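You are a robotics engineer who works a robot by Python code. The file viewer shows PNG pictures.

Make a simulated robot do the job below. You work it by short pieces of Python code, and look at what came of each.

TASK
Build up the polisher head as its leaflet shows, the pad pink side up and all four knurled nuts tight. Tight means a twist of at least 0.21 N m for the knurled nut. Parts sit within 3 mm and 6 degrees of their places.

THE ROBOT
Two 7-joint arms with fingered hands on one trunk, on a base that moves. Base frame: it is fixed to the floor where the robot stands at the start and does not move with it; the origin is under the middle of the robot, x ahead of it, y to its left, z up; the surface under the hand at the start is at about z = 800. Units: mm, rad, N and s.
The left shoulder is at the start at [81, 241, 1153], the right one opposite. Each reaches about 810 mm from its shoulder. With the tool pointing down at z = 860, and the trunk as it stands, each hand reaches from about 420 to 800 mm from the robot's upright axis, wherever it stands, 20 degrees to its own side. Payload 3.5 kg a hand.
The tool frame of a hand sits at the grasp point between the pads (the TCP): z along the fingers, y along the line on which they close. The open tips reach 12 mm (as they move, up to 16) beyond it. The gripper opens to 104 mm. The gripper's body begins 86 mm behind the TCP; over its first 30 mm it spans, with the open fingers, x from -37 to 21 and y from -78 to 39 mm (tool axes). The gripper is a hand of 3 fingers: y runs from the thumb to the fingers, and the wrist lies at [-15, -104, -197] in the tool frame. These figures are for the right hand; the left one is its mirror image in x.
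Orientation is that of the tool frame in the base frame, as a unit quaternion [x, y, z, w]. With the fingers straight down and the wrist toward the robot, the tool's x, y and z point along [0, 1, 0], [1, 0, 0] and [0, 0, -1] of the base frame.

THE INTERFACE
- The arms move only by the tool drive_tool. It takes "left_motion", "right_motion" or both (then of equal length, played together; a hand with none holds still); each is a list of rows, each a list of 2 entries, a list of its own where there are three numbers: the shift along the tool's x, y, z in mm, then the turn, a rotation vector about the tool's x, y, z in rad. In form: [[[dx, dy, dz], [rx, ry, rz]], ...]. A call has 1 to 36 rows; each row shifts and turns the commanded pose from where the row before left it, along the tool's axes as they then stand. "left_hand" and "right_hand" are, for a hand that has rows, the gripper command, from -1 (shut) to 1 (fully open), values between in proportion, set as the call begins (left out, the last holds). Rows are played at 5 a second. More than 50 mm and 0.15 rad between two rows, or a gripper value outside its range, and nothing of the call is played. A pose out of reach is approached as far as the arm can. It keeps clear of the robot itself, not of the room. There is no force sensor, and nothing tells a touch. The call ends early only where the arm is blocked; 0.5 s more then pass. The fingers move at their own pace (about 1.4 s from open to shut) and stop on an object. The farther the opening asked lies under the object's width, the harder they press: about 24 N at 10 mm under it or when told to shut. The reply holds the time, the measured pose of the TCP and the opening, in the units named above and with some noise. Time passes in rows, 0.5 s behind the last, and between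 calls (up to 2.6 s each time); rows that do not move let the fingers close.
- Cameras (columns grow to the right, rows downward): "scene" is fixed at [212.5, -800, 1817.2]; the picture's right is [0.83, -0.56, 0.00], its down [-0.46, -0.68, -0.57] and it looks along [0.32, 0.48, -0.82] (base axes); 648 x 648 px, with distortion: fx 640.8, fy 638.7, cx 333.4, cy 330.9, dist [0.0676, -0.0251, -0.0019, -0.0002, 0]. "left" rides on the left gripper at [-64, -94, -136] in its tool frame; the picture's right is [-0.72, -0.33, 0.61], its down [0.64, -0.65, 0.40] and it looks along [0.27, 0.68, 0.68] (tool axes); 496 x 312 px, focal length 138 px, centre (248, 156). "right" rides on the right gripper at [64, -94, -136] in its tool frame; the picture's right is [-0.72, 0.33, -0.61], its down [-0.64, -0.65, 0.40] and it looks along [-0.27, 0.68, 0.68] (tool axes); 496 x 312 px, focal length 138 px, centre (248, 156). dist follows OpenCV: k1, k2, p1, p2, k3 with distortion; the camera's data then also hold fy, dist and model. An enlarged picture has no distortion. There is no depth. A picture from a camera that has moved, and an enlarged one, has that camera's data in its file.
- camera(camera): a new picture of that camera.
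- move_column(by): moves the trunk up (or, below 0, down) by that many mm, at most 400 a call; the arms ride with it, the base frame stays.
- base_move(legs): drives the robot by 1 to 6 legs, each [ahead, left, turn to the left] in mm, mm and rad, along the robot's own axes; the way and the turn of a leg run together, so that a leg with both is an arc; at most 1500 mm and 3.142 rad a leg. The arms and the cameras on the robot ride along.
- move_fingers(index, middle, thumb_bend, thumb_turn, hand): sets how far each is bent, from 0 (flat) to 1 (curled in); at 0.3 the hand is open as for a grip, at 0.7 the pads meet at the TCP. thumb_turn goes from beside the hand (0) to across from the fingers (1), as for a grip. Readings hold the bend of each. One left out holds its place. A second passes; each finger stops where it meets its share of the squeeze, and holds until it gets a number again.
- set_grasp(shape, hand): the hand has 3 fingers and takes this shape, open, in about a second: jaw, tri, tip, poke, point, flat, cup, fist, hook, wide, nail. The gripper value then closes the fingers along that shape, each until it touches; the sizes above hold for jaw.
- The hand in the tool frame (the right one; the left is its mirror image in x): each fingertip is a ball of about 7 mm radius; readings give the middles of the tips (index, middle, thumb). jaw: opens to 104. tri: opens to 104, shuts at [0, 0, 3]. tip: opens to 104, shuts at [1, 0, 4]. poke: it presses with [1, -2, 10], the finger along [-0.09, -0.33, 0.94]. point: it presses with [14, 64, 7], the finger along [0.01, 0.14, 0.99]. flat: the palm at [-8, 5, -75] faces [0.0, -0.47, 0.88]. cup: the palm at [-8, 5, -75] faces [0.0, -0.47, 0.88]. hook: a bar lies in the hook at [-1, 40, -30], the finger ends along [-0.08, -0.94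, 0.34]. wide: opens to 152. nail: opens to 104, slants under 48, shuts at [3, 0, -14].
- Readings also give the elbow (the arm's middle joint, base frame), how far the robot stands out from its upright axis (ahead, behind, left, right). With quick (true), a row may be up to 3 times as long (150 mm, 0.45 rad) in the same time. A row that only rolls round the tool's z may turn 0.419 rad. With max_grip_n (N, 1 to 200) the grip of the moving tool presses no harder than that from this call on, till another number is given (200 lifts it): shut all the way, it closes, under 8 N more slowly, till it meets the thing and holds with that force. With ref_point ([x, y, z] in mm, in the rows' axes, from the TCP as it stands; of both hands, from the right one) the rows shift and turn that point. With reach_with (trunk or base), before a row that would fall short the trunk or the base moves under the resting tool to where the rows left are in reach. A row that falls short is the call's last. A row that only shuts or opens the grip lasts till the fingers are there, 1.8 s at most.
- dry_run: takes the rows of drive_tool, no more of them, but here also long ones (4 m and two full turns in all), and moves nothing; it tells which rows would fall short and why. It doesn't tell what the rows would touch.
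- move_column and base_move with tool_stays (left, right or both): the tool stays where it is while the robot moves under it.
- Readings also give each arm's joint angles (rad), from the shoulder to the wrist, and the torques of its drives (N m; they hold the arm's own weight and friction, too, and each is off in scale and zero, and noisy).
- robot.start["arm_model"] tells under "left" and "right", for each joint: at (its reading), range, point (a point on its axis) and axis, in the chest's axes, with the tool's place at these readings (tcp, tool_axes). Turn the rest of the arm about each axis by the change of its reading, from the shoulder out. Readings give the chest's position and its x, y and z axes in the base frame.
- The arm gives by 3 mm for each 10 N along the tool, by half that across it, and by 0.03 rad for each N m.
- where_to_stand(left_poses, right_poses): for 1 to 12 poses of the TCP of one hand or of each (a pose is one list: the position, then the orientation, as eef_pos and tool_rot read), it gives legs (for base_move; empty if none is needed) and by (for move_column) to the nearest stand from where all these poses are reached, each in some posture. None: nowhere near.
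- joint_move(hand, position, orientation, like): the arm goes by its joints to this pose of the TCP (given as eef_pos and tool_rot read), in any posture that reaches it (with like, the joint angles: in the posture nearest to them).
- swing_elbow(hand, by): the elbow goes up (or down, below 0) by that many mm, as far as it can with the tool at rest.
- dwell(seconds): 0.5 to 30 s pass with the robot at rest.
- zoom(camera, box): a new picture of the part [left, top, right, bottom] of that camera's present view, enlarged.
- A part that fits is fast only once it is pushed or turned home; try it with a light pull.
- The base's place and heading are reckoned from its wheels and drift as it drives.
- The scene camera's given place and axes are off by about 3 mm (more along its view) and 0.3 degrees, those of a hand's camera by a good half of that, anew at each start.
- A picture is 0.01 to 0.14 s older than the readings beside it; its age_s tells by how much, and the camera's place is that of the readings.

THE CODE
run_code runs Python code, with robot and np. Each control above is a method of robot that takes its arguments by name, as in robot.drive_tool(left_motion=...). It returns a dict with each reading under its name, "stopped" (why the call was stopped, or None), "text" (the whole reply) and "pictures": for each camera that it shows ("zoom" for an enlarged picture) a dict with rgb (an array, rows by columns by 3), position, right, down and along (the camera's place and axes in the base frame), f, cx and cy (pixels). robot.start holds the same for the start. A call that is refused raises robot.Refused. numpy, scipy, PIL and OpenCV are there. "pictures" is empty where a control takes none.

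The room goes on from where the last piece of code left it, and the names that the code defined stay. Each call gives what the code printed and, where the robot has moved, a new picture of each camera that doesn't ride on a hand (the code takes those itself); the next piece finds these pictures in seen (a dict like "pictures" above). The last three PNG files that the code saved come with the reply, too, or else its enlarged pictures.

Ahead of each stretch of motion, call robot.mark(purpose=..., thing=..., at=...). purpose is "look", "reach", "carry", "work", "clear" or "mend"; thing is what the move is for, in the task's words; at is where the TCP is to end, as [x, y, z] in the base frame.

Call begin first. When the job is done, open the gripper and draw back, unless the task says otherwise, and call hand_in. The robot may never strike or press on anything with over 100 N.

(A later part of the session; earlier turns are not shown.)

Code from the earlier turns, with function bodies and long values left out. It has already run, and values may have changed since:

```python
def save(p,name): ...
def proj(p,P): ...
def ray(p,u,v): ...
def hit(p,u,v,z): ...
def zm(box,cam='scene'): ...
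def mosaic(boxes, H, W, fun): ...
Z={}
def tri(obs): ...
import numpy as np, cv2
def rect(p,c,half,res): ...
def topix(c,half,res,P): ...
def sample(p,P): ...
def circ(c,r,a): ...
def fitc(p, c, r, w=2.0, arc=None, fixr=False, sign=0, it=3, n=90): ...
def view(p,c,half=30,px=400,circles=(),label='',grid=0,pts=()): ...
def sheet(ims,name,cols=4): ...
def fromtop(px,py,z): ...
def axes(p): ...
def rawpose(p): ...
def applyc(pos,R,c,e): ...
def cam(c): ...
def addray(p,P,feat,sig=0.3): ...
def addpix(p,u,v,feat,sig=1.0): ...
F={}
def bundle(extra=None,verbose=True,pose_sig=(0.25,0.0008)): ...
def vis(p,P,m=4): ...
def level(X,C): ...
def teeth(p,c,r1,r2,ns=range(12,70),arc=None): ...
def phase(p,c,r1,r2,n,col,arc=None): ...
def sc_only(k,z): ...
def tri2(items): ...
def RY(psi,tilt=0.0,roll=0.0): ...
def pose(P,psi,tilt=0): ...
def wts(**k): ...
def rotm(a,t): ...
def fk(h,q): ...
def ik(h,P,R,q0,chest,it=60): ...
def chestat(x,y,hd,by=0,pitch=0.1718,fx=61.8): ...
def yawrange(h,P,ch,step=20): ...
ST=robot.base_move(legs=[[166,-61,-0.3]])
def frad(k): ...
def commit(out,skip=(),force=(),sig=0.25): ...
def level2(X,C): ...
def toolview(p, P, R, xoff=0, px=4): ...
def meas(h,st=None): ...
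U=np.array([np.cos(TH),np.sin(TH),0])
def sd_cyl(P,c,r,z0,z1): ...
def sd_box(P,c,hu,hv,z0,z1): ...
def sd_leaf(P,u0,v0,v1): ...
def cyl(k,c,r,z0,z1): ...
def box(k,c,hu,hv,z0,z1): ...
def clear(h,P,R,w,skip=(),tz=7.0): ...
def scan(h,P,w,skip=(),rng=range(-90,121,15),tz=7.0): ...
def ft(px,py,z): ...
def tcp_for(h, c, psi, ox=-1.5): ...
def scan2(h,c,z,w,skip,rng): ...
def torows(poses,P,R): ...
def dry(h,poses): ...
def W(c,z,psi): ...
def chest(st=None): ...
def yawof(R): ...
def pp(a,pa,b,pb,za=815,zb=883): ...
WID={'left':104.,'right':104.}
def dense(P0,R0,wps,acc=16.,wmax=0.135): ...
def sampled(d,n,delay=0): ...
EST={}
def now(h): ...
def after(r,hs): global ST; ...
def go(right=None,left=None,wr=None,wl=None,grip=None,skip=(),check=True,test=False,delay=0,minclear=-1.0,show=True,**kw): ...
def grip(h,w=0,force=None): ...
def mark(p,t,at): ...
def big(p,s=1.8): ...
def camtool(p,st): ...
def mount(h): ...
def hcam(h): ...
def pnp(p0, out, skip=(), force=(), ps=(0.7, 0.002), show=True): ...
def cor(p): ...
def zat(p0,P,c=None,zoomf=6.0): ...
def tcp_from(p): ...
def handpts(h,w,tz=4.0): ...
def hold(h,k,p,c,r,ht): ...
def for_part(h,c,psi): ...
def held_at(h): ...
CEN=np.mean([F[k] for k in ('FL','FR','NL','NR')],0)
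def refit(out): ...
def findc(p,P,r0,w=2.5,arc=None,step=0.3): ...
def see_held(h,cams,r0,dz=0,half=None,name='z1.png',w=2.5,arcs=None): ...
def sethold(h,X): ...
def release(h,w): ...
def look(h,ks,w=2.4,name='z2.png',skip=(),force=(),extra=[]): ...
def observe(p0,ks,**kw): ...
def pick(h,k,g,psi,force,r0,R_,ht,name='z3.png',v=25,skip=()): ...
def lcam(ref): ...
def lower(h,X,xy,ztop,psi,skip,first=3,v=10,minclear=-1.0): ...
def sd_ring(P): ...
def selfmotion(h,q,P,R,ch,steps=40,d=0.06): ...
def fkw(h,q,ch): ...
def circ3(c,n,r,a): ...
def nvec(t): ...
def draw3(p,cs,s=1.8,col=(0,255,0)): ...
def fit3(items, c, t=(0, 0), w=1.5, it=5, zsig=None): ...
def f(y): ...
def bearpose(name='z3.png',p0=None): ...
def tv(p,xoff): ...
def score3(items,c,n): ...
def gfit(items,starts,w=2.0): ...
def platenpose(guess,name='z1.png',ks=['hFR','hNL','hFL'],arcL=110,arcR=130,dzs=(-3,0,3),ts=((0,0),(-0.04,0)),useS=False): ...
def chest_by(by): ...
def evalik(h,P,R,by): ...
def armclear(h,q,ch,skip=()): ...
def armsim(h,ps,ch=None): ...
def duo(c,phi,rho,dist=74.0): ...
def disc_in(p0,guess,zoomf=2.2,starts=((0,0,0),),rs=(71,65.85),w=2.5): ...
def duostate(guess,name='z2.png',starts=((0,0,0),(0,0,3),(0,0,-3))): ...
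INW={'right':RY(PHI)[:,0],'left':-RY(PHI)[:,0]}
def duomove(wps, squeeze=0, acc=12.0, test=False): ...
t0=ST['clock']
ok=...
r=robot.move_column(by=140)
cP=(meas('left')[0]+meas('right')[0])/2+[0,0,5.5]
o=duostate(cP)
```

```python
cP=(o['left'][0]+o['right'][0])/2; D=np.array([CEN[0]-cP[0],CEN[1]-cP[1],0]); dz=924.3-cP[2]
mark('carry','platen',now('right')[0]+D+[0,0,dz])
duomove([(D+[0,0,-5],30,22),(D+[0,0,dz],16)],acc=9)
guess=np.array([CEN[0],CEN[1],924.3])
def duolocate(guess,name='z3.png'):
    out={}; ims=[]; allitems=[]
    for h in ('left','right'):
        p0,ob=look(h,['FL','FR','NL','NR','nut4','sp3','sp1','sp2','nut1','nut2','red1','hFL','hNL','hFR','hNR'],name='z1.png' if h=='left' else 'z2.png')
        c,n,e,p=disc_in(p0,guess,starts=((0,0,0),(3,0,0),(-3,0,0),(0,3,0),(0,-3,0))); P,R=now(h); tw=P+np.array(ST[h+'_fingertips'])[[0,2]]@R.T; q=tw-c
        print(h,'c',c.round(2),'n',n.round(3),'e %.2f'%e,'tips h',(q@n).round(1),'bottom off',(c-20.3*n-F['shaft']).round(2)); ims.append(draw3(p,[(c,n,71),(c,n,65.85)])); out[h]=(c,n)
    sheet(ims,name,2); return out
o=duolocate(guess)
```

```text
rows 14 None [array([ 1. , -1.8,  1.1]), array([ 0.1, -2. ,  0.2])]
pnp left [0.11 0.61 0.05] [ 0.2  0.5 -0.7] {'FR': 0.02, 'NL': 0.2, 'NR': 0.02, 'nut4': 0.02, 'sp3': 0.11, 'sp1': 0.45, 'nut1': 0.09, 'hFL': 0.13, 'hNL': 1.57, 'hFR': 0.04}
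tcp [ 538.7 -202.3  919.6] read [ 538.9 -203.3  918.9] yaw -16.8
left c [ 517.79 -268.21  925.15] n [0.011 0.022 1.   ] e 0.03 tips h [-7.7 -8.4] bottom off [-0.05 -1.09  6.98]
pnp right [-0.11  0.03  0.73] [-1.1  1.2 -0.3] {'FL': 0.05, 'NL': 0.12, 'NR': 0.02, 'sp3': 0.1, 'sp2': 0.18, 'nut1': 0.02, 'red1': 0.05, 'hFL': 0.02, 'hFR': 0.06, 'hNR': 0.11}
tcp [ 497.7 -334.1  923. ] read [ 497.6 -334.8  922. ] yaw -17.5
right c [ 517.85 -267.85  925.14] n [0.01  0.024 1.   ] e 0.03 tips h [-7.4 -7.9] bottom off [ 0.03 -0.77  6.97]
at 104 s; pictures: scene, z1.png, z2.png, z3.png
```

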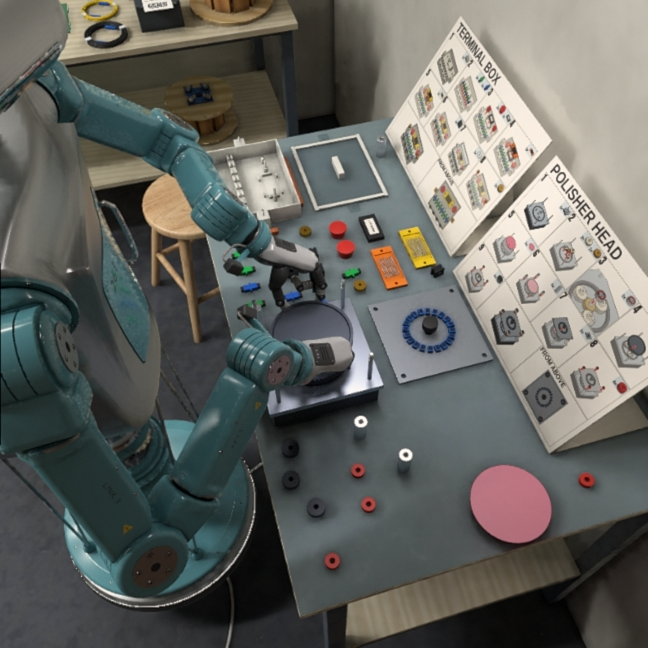

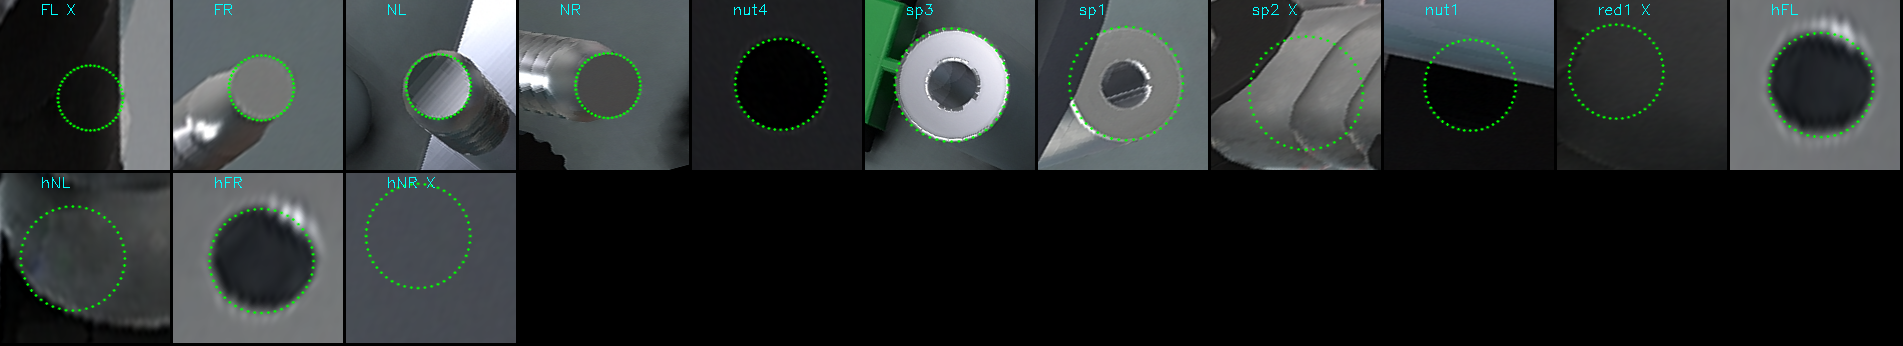

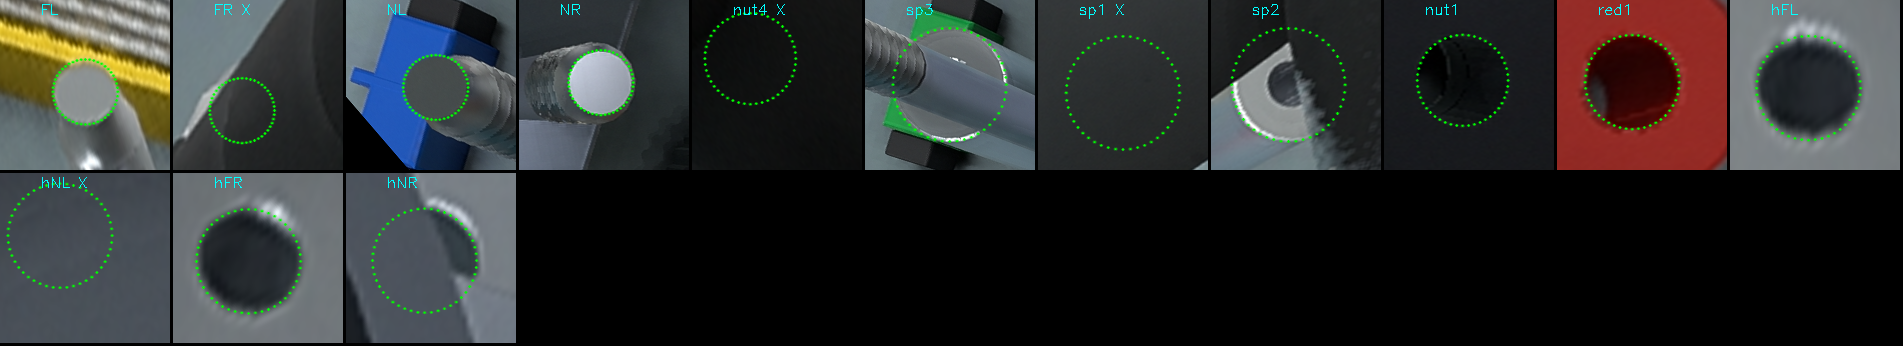

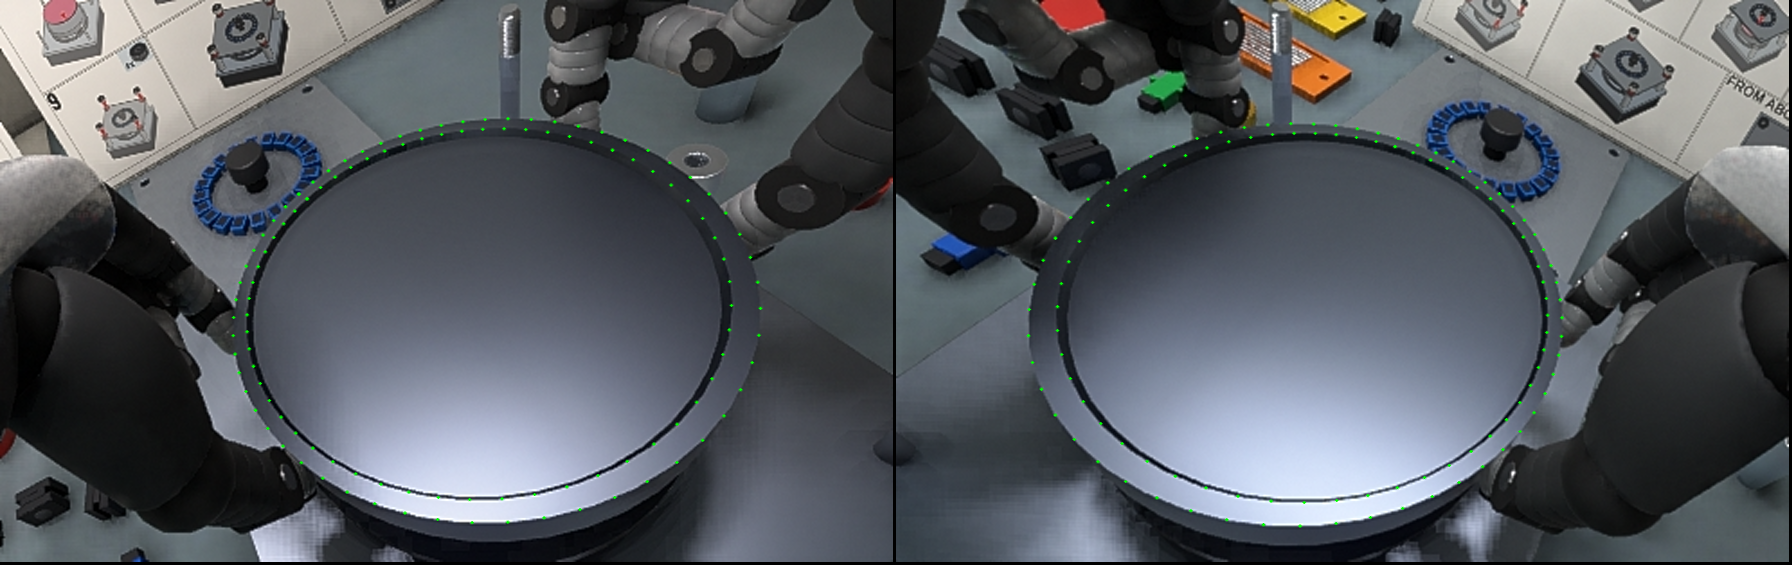

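```python
a={}; steps=[(0.6,-1.5),(0.6,-5),(0.6,-9),(0.6,-13),(0.6,-17),(0.6,-20),(0.6,-21.5)]
for h,s in (('left',1.6),('right',-1.6)):
    P,R=now(h); a[h+'_motion']=torows([(P+[0,dy,dz+s],R) for dy,dz in steps],P,R)
mark('carry','platen',now('right')[0]+[0,0,-22])
r=robot.drive_tool(**a); after(r,0); EST.clear(); print(r['stopped'])
o=duolocate(np.array([CEN[0],CEN[1],905.]))
```

```text
None
pnp left [ 0.36  0.17 -0.52] [-0.2  0.3  0.4] {'FL': 0.08, 'FR': 0.13, 'NL': 0.11, 'nut4': 0.06, 'sp3': 0.2, 'sp1': 0.28, 'sp2': 0.41, 'hFL': 0.04, 'hFR': 0.22}
tcp [ 537.8 -200.7  901.9] read [ 536.6 -202.   901.5] yaw -16.6
left c [ 517.12 -267.21  906.16] n [-0.001  0.     1.   ] e 0.04 tips h [-8.3 -6.1] bottom off [ -0.47   0.34 -12.01]
pnp right [-0.17  0.63  0.62] [ 0.5 -1.   1. ] {'FL': 0.13, 'NR': 0.09, 'sp3': 0.06, 'nut1': 0.07, 'red1': 0.06, 'hFL': 0.1, 'hFR': 0.05}
tcp [ 496.5 -332.9  901.5] read [ 497.2 -332.3  901.9] yaw -17.5
right c [ 517.18 -267.14  906.29] n [-0.002 -0.     1.   ] e 0.03 tips h [-8.3 -8.7] bottom off [ -0.4    0.43 -11.89]
at 106 s; pictures: scene, z1.png, z2.png, z3.png
```

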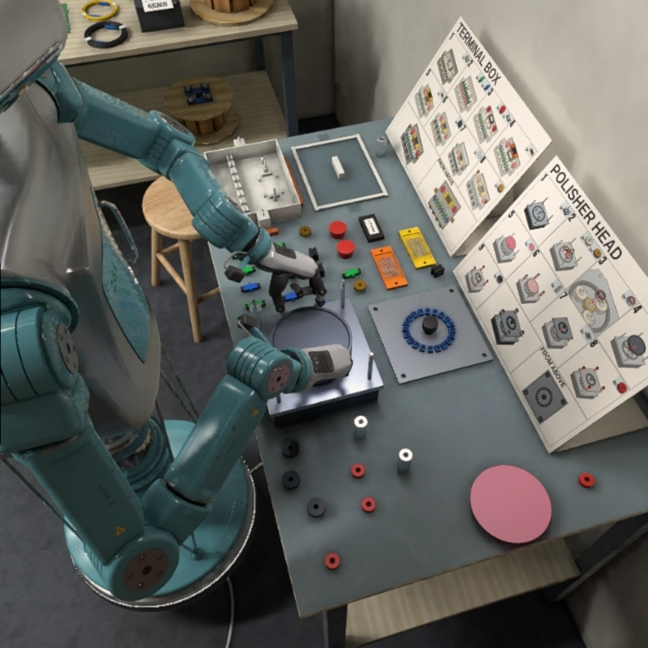

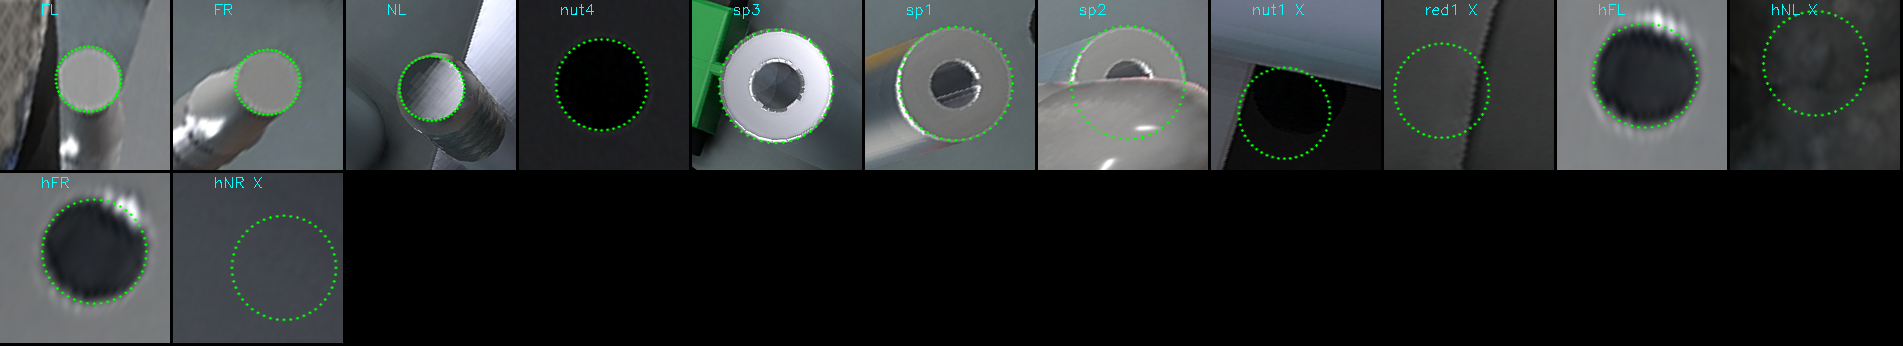

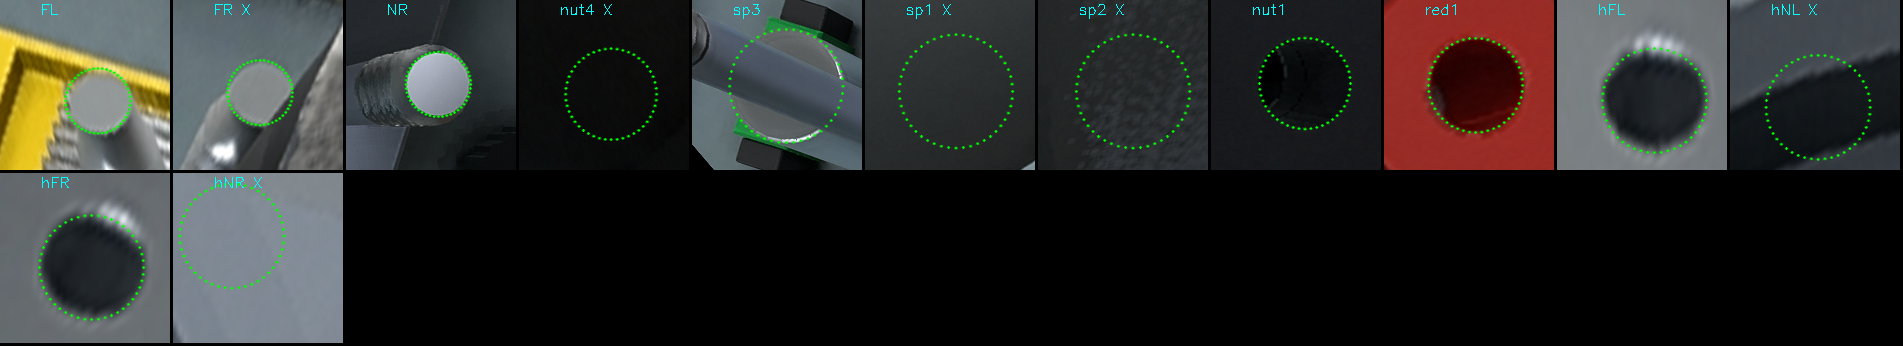

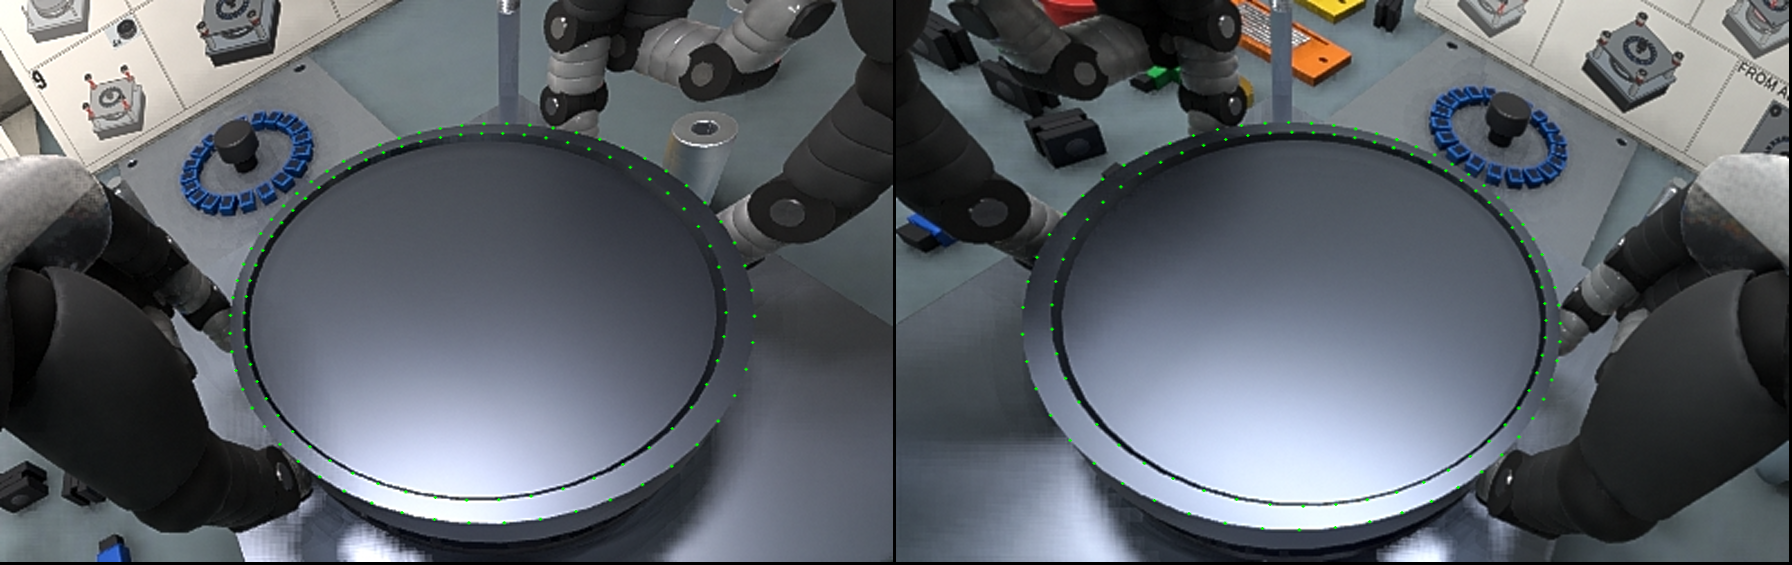

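```python
PLT=np.array([517.15,-267.2,906.2]); cyl('platen',PLT,71,885,906.2)
Pl,Rl=now('left'); Pr,Rr=now('right')
mark('clear','platen',Pr-INW['right']*16+[0,0,80])
pad=F['pad']
go(left=[(Pl-INW['left']*15,Rl,5,3),(Pl-INW['left']*16+[0,0,60],Rl,30,25),W([505,-105],975,-35)],
   right=[(Pr-INW['right']*15,Rr,5,3),(Pr-INW['right']*16+[0,0,60],Rr,30,25),(np.array([560,-520,950.]),RY(-28,3),46,60),(np.array([632,-648,860.]),RY(-35,6))],check=False)
mark('reach','pad',[632,-648,811])
r=robot.set_grasp(shape='wide',hand='right'); after(r,0); print(r['right_fingertips'])
r=robot.move_fingers(thumb_bend=0.13,hand='right'); after(r,0); print(r['right_fingertips'],r['right_joint angles'])
r=robot.set_grasp(shape='jaw',hand='left'); after(r,0); WID['left']=104; print(r['right_fingertips'])
L14,o=look('left',['FL','FR','NL','NR','nut4','sp3','sp1','sp2','nut1','nut2','red1','hFL','hNL','hFR','hNR'],name='z1.png')
R14,o=look('right',['sp1','sp2','red1','red2','red4','hFR','hNR'],name=None)
cS,r_,e=fitc(cor(Z['Spad']),F['pad'],62.8,w=2.5,sign=-1); print('scene',cS,r_,e)
pr=zat(R14,F['pad'],zoomf=2.2); cR,r_,e=fitc(pr,F['pad'],62.8,w=3.5,sign=-1,arc=(80,90)); print('right',cR,r_,e); print(tri2([(Z['Spad'],cS),(pr,cR)]))
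c,n,e,p=disc_in(L14,PLT); print('platen',c,n,e)
sheet([view(pr,F['pad'],80,560,circles=[(cR,r_)]),draw3(p,[(c,n,71),(c,n,65.85)])],'z2.png',2)
```

```text
right at [ 634.5 -644.5  859.7] err [ 2.5  3.5 -0.3] [ 0.41 -0.36  0.62] w 39.3 stopped None
left at [ 504.6 -106.9  974.9] err [-0.4 -1.9 -0.1] [-0.66 -0.22 -0.33] w 38.1 stopped None
[[5.5, 80.9, -14.5], [-11.4, 80.6, -12.0], [-0.9, -82.7, -13.5]]
[[6.3, 82.3, -13.8], [-11.1, 83.1, -12.7], [-18.4, -69.9, -5.5]] [0.838, 0.471, -0.374, 0.963, 0.426, -1.101, 0.344]
[[6.3, 82.3, -13.8], [-11.1, 83.1, -12.7], [-18.4, -69.9, -5.5]]
pnp left [0.05 0.77 0.46] [-0.9 -1.5 -0.6] {'FL': 0.05, 'FR': 0.21, 'NL': 0.07, 'NR': 0.04, 'sp1': 0.16, 'sp2': 0.08, 'nut2': 0.04, 'red1': 0.09, 'hFL': 0.01, 'hNL': 0.05, 'hFR': 0.07}
tcp [ 503.8 -106.1  975.6] read [ 504.7 -106.9  974.7] yaw -35.3
pnp right [0.73 0.44 0.47] [ 1.9 -0.9  0.8] {'red4': 0.05, 'hFR': 0.04}
tcp [ 633.7 -643.2  860.6] read [ 634.6 -644.4  859.7] yaw -34.5
scene [ 640.80437721 -656.9102327   819.5       ] 62.960393842535446 0.03136985841041502
right [ 640.32219901 -656.78377037  819.5       ] 63.02247643603895 0.054185569713199086
[ 640.53608333 -656.86404505  819.55657512]
platen [ 517.04111562 -267.40695203  906.23913835] [-1.58240362e-03 -6.37747826e-04  9.99998545e-01] 0.03709853220852111
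at 112 s; pictures: scene, z1.png, z2.png
```

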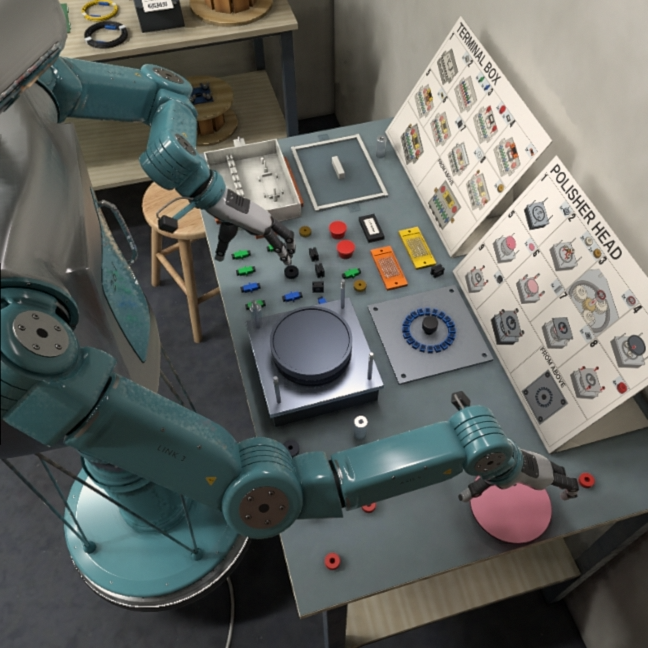

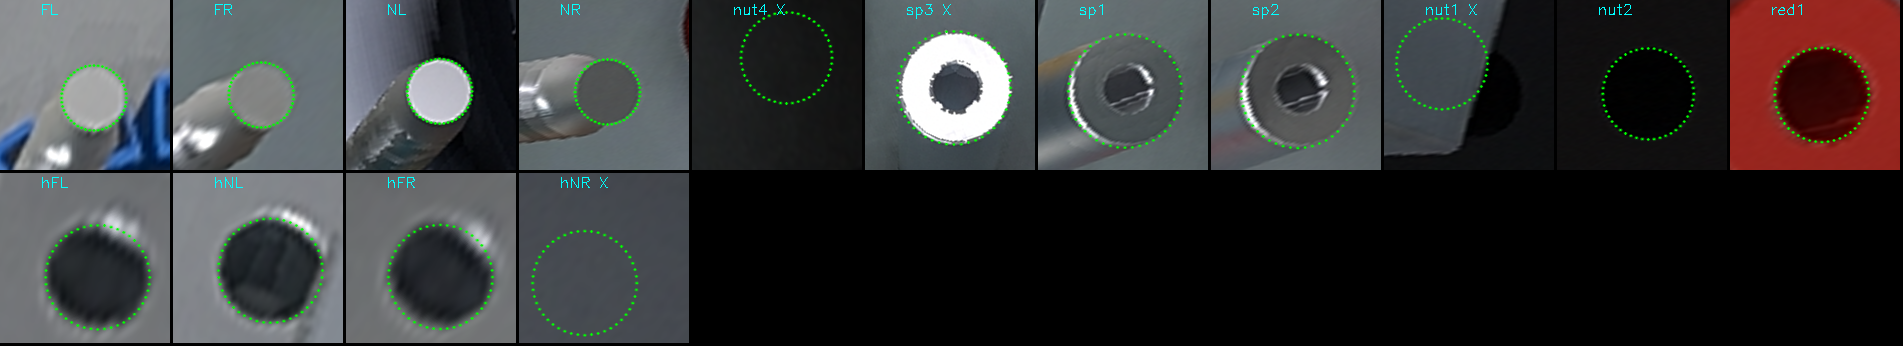

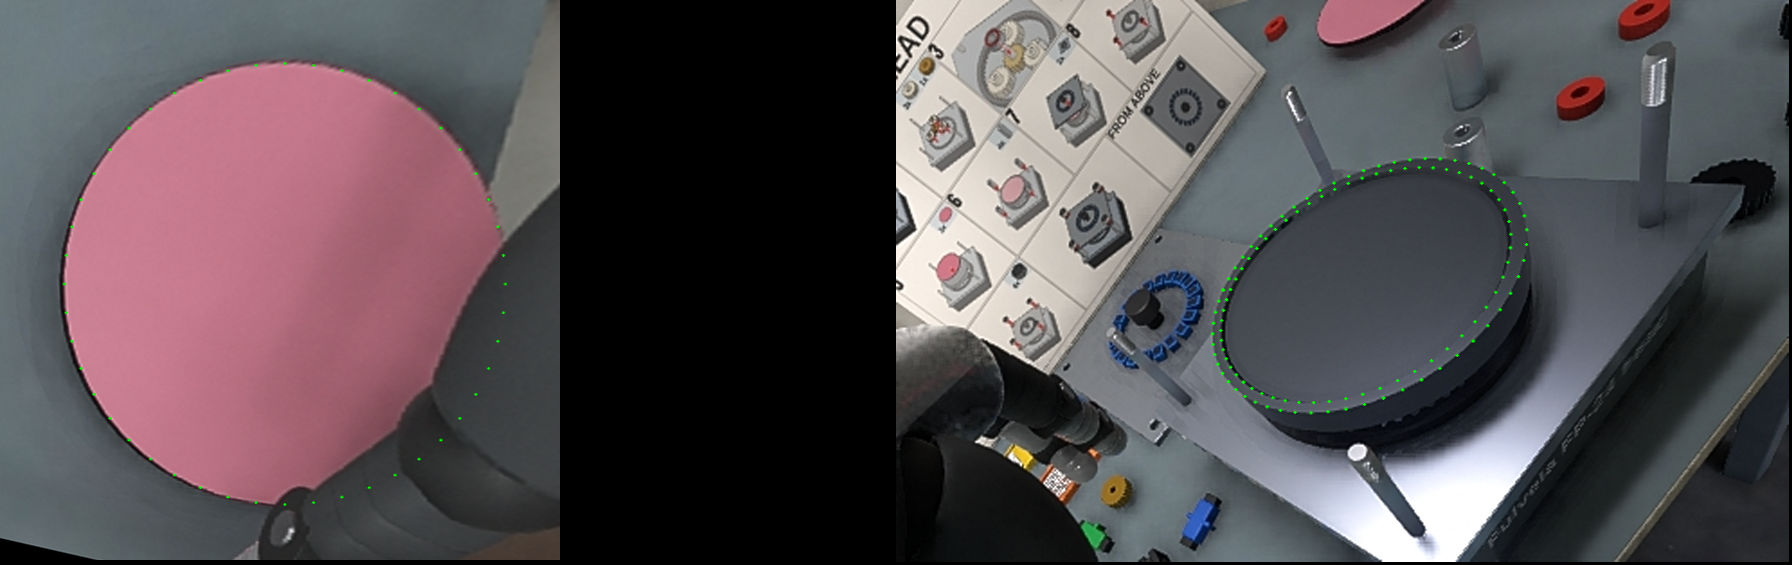

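```python
F['pad']=np.array([640.55,-656.85,819.55]); tips=np.array(ST['right_fingertips']); t2=tips.copy(); t2[2]=[-2.5,-59.5,2.0]
Rg=RY(-35,5.9); tw=t2@Rg.T; fm=(tw[0]+tw[1])/2; d=(fm-tw[2])*[1,1,0]; d/=np.linalg.norm(d)
g=F['pad']*[1,1,0]+71.5*d+[0,0,816.0]-fm; print(g,(g+tw).round(1),np.linalg.norm((g+tw-F['pad'])[:,:2],axis=1))
mark('reach','pad',g)
go(right=[(g+[0,0,16],Rg,20,0),(g,Rg,8)],check=False,grip=8)
def padpose(guess,name='z1.png',ks=['red4','hFR'],Lref=None,arcR=(80,85),arcL=None,starts=((0,0,0),(0,0,2.5),(0,0,-2.5)),useS=False):
    R_,o=look('right',ks,name=None); P,R=now('right'); pr=zat(R_,guess,zoomf=2.0); items=[(pr,63,0,arcR)]; ps=[pr]
    if Lref is not None: pl=zat(lcam(Lref),guess,zoomf=2.5); items.append((pl,63,0,arcL)); ps.append(pl)
    if useS: q=zat(cam('scene'),guess,zoomf=5); items.append((q,63,0,None)); ps.append(q)
    cp,n,e=gfit(items,[(guess+np.array(s),(0,0)) for s in starts],w=3); print(cp.round(2),n.round(4),'tilt %.2f e %.2f'%(np.degrees(np.arccos(n[2])),e),'in tool',(R.T@(cp-P)).round(2))
    tw=P+np.array(ST['right_fingertips'])@R.T; q=tw-cp; print('tips h',(q@n).round(1),'r',np.linalg.norm(q-np.outer(q@n,n),axis=1).round(1),ST['right_fingertips'],ST['clock'])
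    sheet([draw3(p,[(cp,n,63)],s=1.8 if p['cam']!='scene' else 0.87) for p in ps]+[big(zat(R_,tw[2],zoomf=4))],name,2)
    return cp,n
cp,n=padpose(F['pad'],useS=True)
```

```text
[ 632.02390787 -647.88907441  811.32113047] [[ 703.9 -690.5  816.6]
 [ 694.4 -705.1  815.4]
 [ 581.9 -615.9  815.4]] [71.69458887 72.36020288 71.51436174]
right at [ 634.2 -648.5  811.4] err [ 2.2 -0.6  0.1] [0.03 0.04 0.13] w 139.4 stopped None
pnp right [ 0.3   0.64 -0.27] [ 0.6 -1.4 -0.6] {'red4': 0.06}
tcp [ 632.7 -647.3  812. ] read [ 634.2 -648.5  811.4] yaw -34.8
[ 640.04 -657.04  820.81] [0.0046 0.0092 0.9999] tilt 0.59 e 0.05 in tool [-3.8  10.66 -9.93]
tips h [-3.6 -4.9  3.9] r [72.4 72.7 81.9] [[6.3, 82.3, -13.8], [-11.1, 83.1, -12.7], [-18.4, -69.9, -5.5]] 113.7
at 114 s; pictures: scene, z1.png
```

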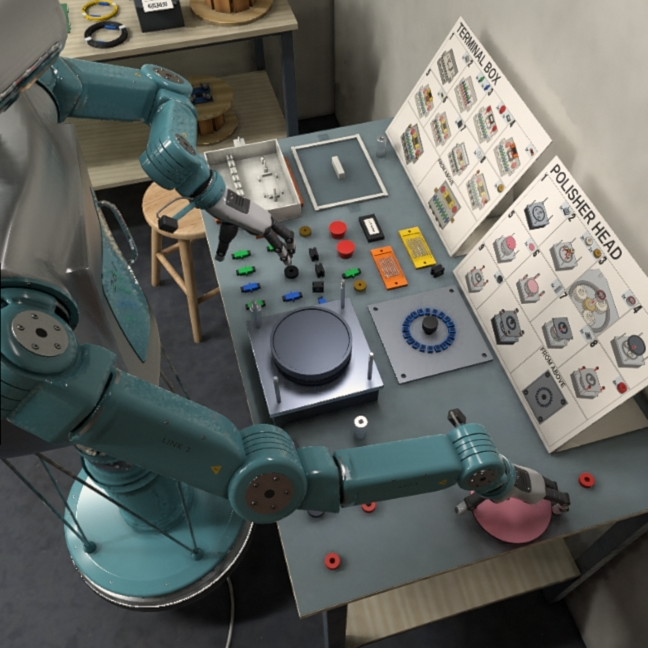

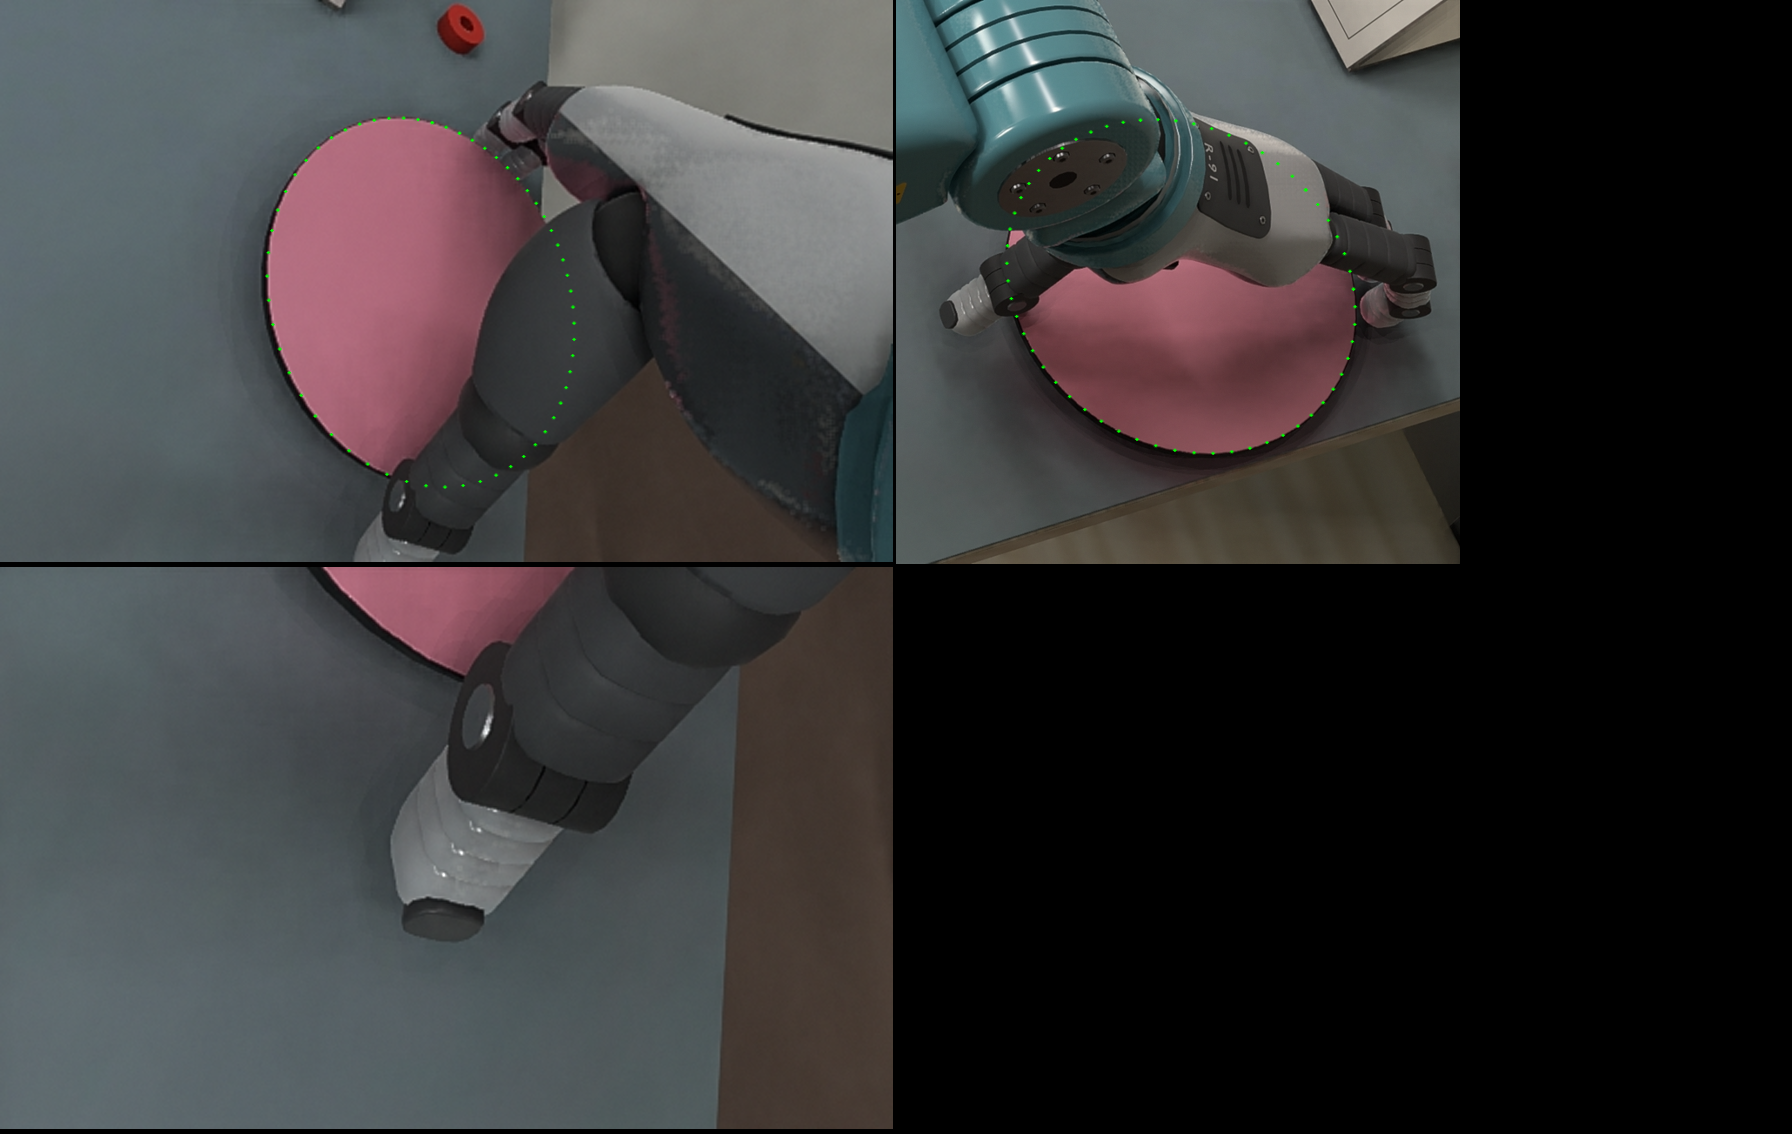

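```python
r=robot.move_fingers(thumb_bend=0.42,hand='right'); after(r,0); print(r['right_fingertips'],r['right_bend'])
cp,n=padpose(F['pad'],useS=True,name='z2.png')
```

```text
[[6.3, 82.3, -13.8], [-11.1, 83.1, -12.7], [-17.2, -61.3, -2.6]] [0.14, 0.16, 0.26, 1.0]
pnp right [ 0.3   0.64 -0.27] [ 0.6 -1.4 -0.6] {'red4': 0.06}
tcp [ 632.5 -647.3  812. ] read [ 633.9 -648.5  811.4] yaw -34.9
[ 640.04 -657.05  820.84] [0.0054 0.0078 1.    ] tilt 0.54 e 0.04 in tool [-3.66 10.76 -9.97]
tips h [-3.5 -4.8 -0. ] r [72.2 72.6 73.7] [[6.3, 82.3, -13.8], [-11.1, 83.1, -12.7], [-17.2, -61.3, -2.6]] 114.9
at 115 s; pictures: scene, z2.png
```

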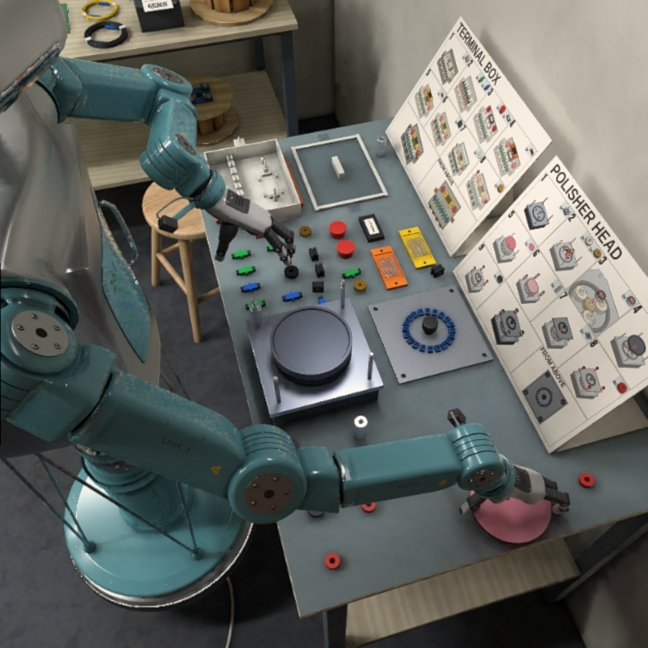

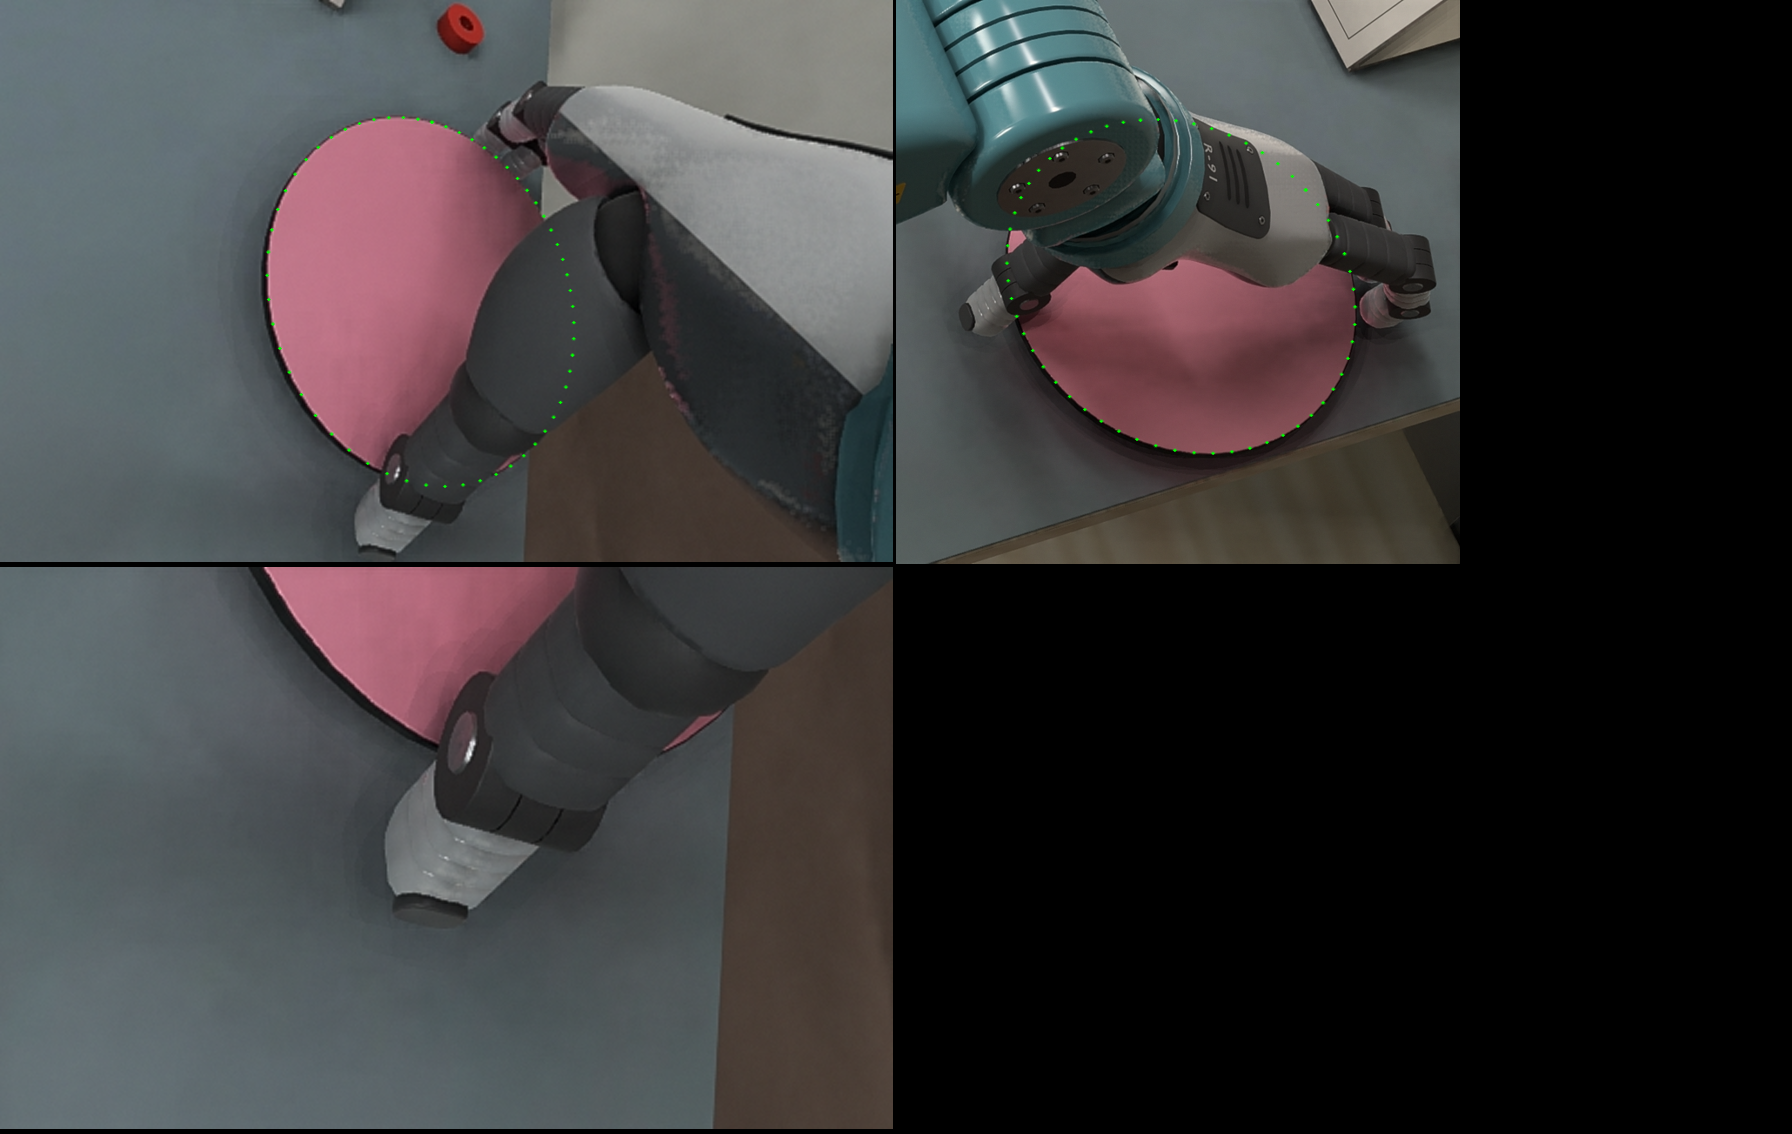

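```python
print(robot.dry_run(right_motion=[[[0,0,0],[0,0,0]]])['text'])
r=robot.dwell(seconds=0.5); after(r,0); print(r['right_fingertips'],r['right_bend'])
cp,n=padpose(F['pad'],useS=True,name='z2.png')
```

```text
every row is in reach
right fingertips at the last pose, as now bent (base frame): [[704.0, -691.0, 817.0], [695.0, -705.0, 816.0], [574.0, -627.0, 820.0]]
[[6.3, 82.3, -13.8], [-11.1, 83.1, -12.7], [-17.0, -58.9, -0.3]] [0.14, 0.16, 0.21, 1.0]
pnp right [ 0.32  0.66 -0.27] [ 0.6 -1.5 -0.6] {'red4': 0.06}
tcp [ 632.5 -647.3  812.1] read [ 633.9 -648.4  811.5] yaw -34.9
[ 640.41 -657.31  820.9 ] [0.0067 0.0101 0.9999] tilt 0.69 e 0.05 in tool [ -3.66  11.28 -10.02]
tips h [-3.5 -4.9 -2.5] r [71.7 72.1 72. ] [[6.3, 82.3, -13.8], [-11.1, 83.1, -12.7], [-17.0, -58.9, -0.3]] 115.4
at 115 s; pictures: scene, z2.png
```

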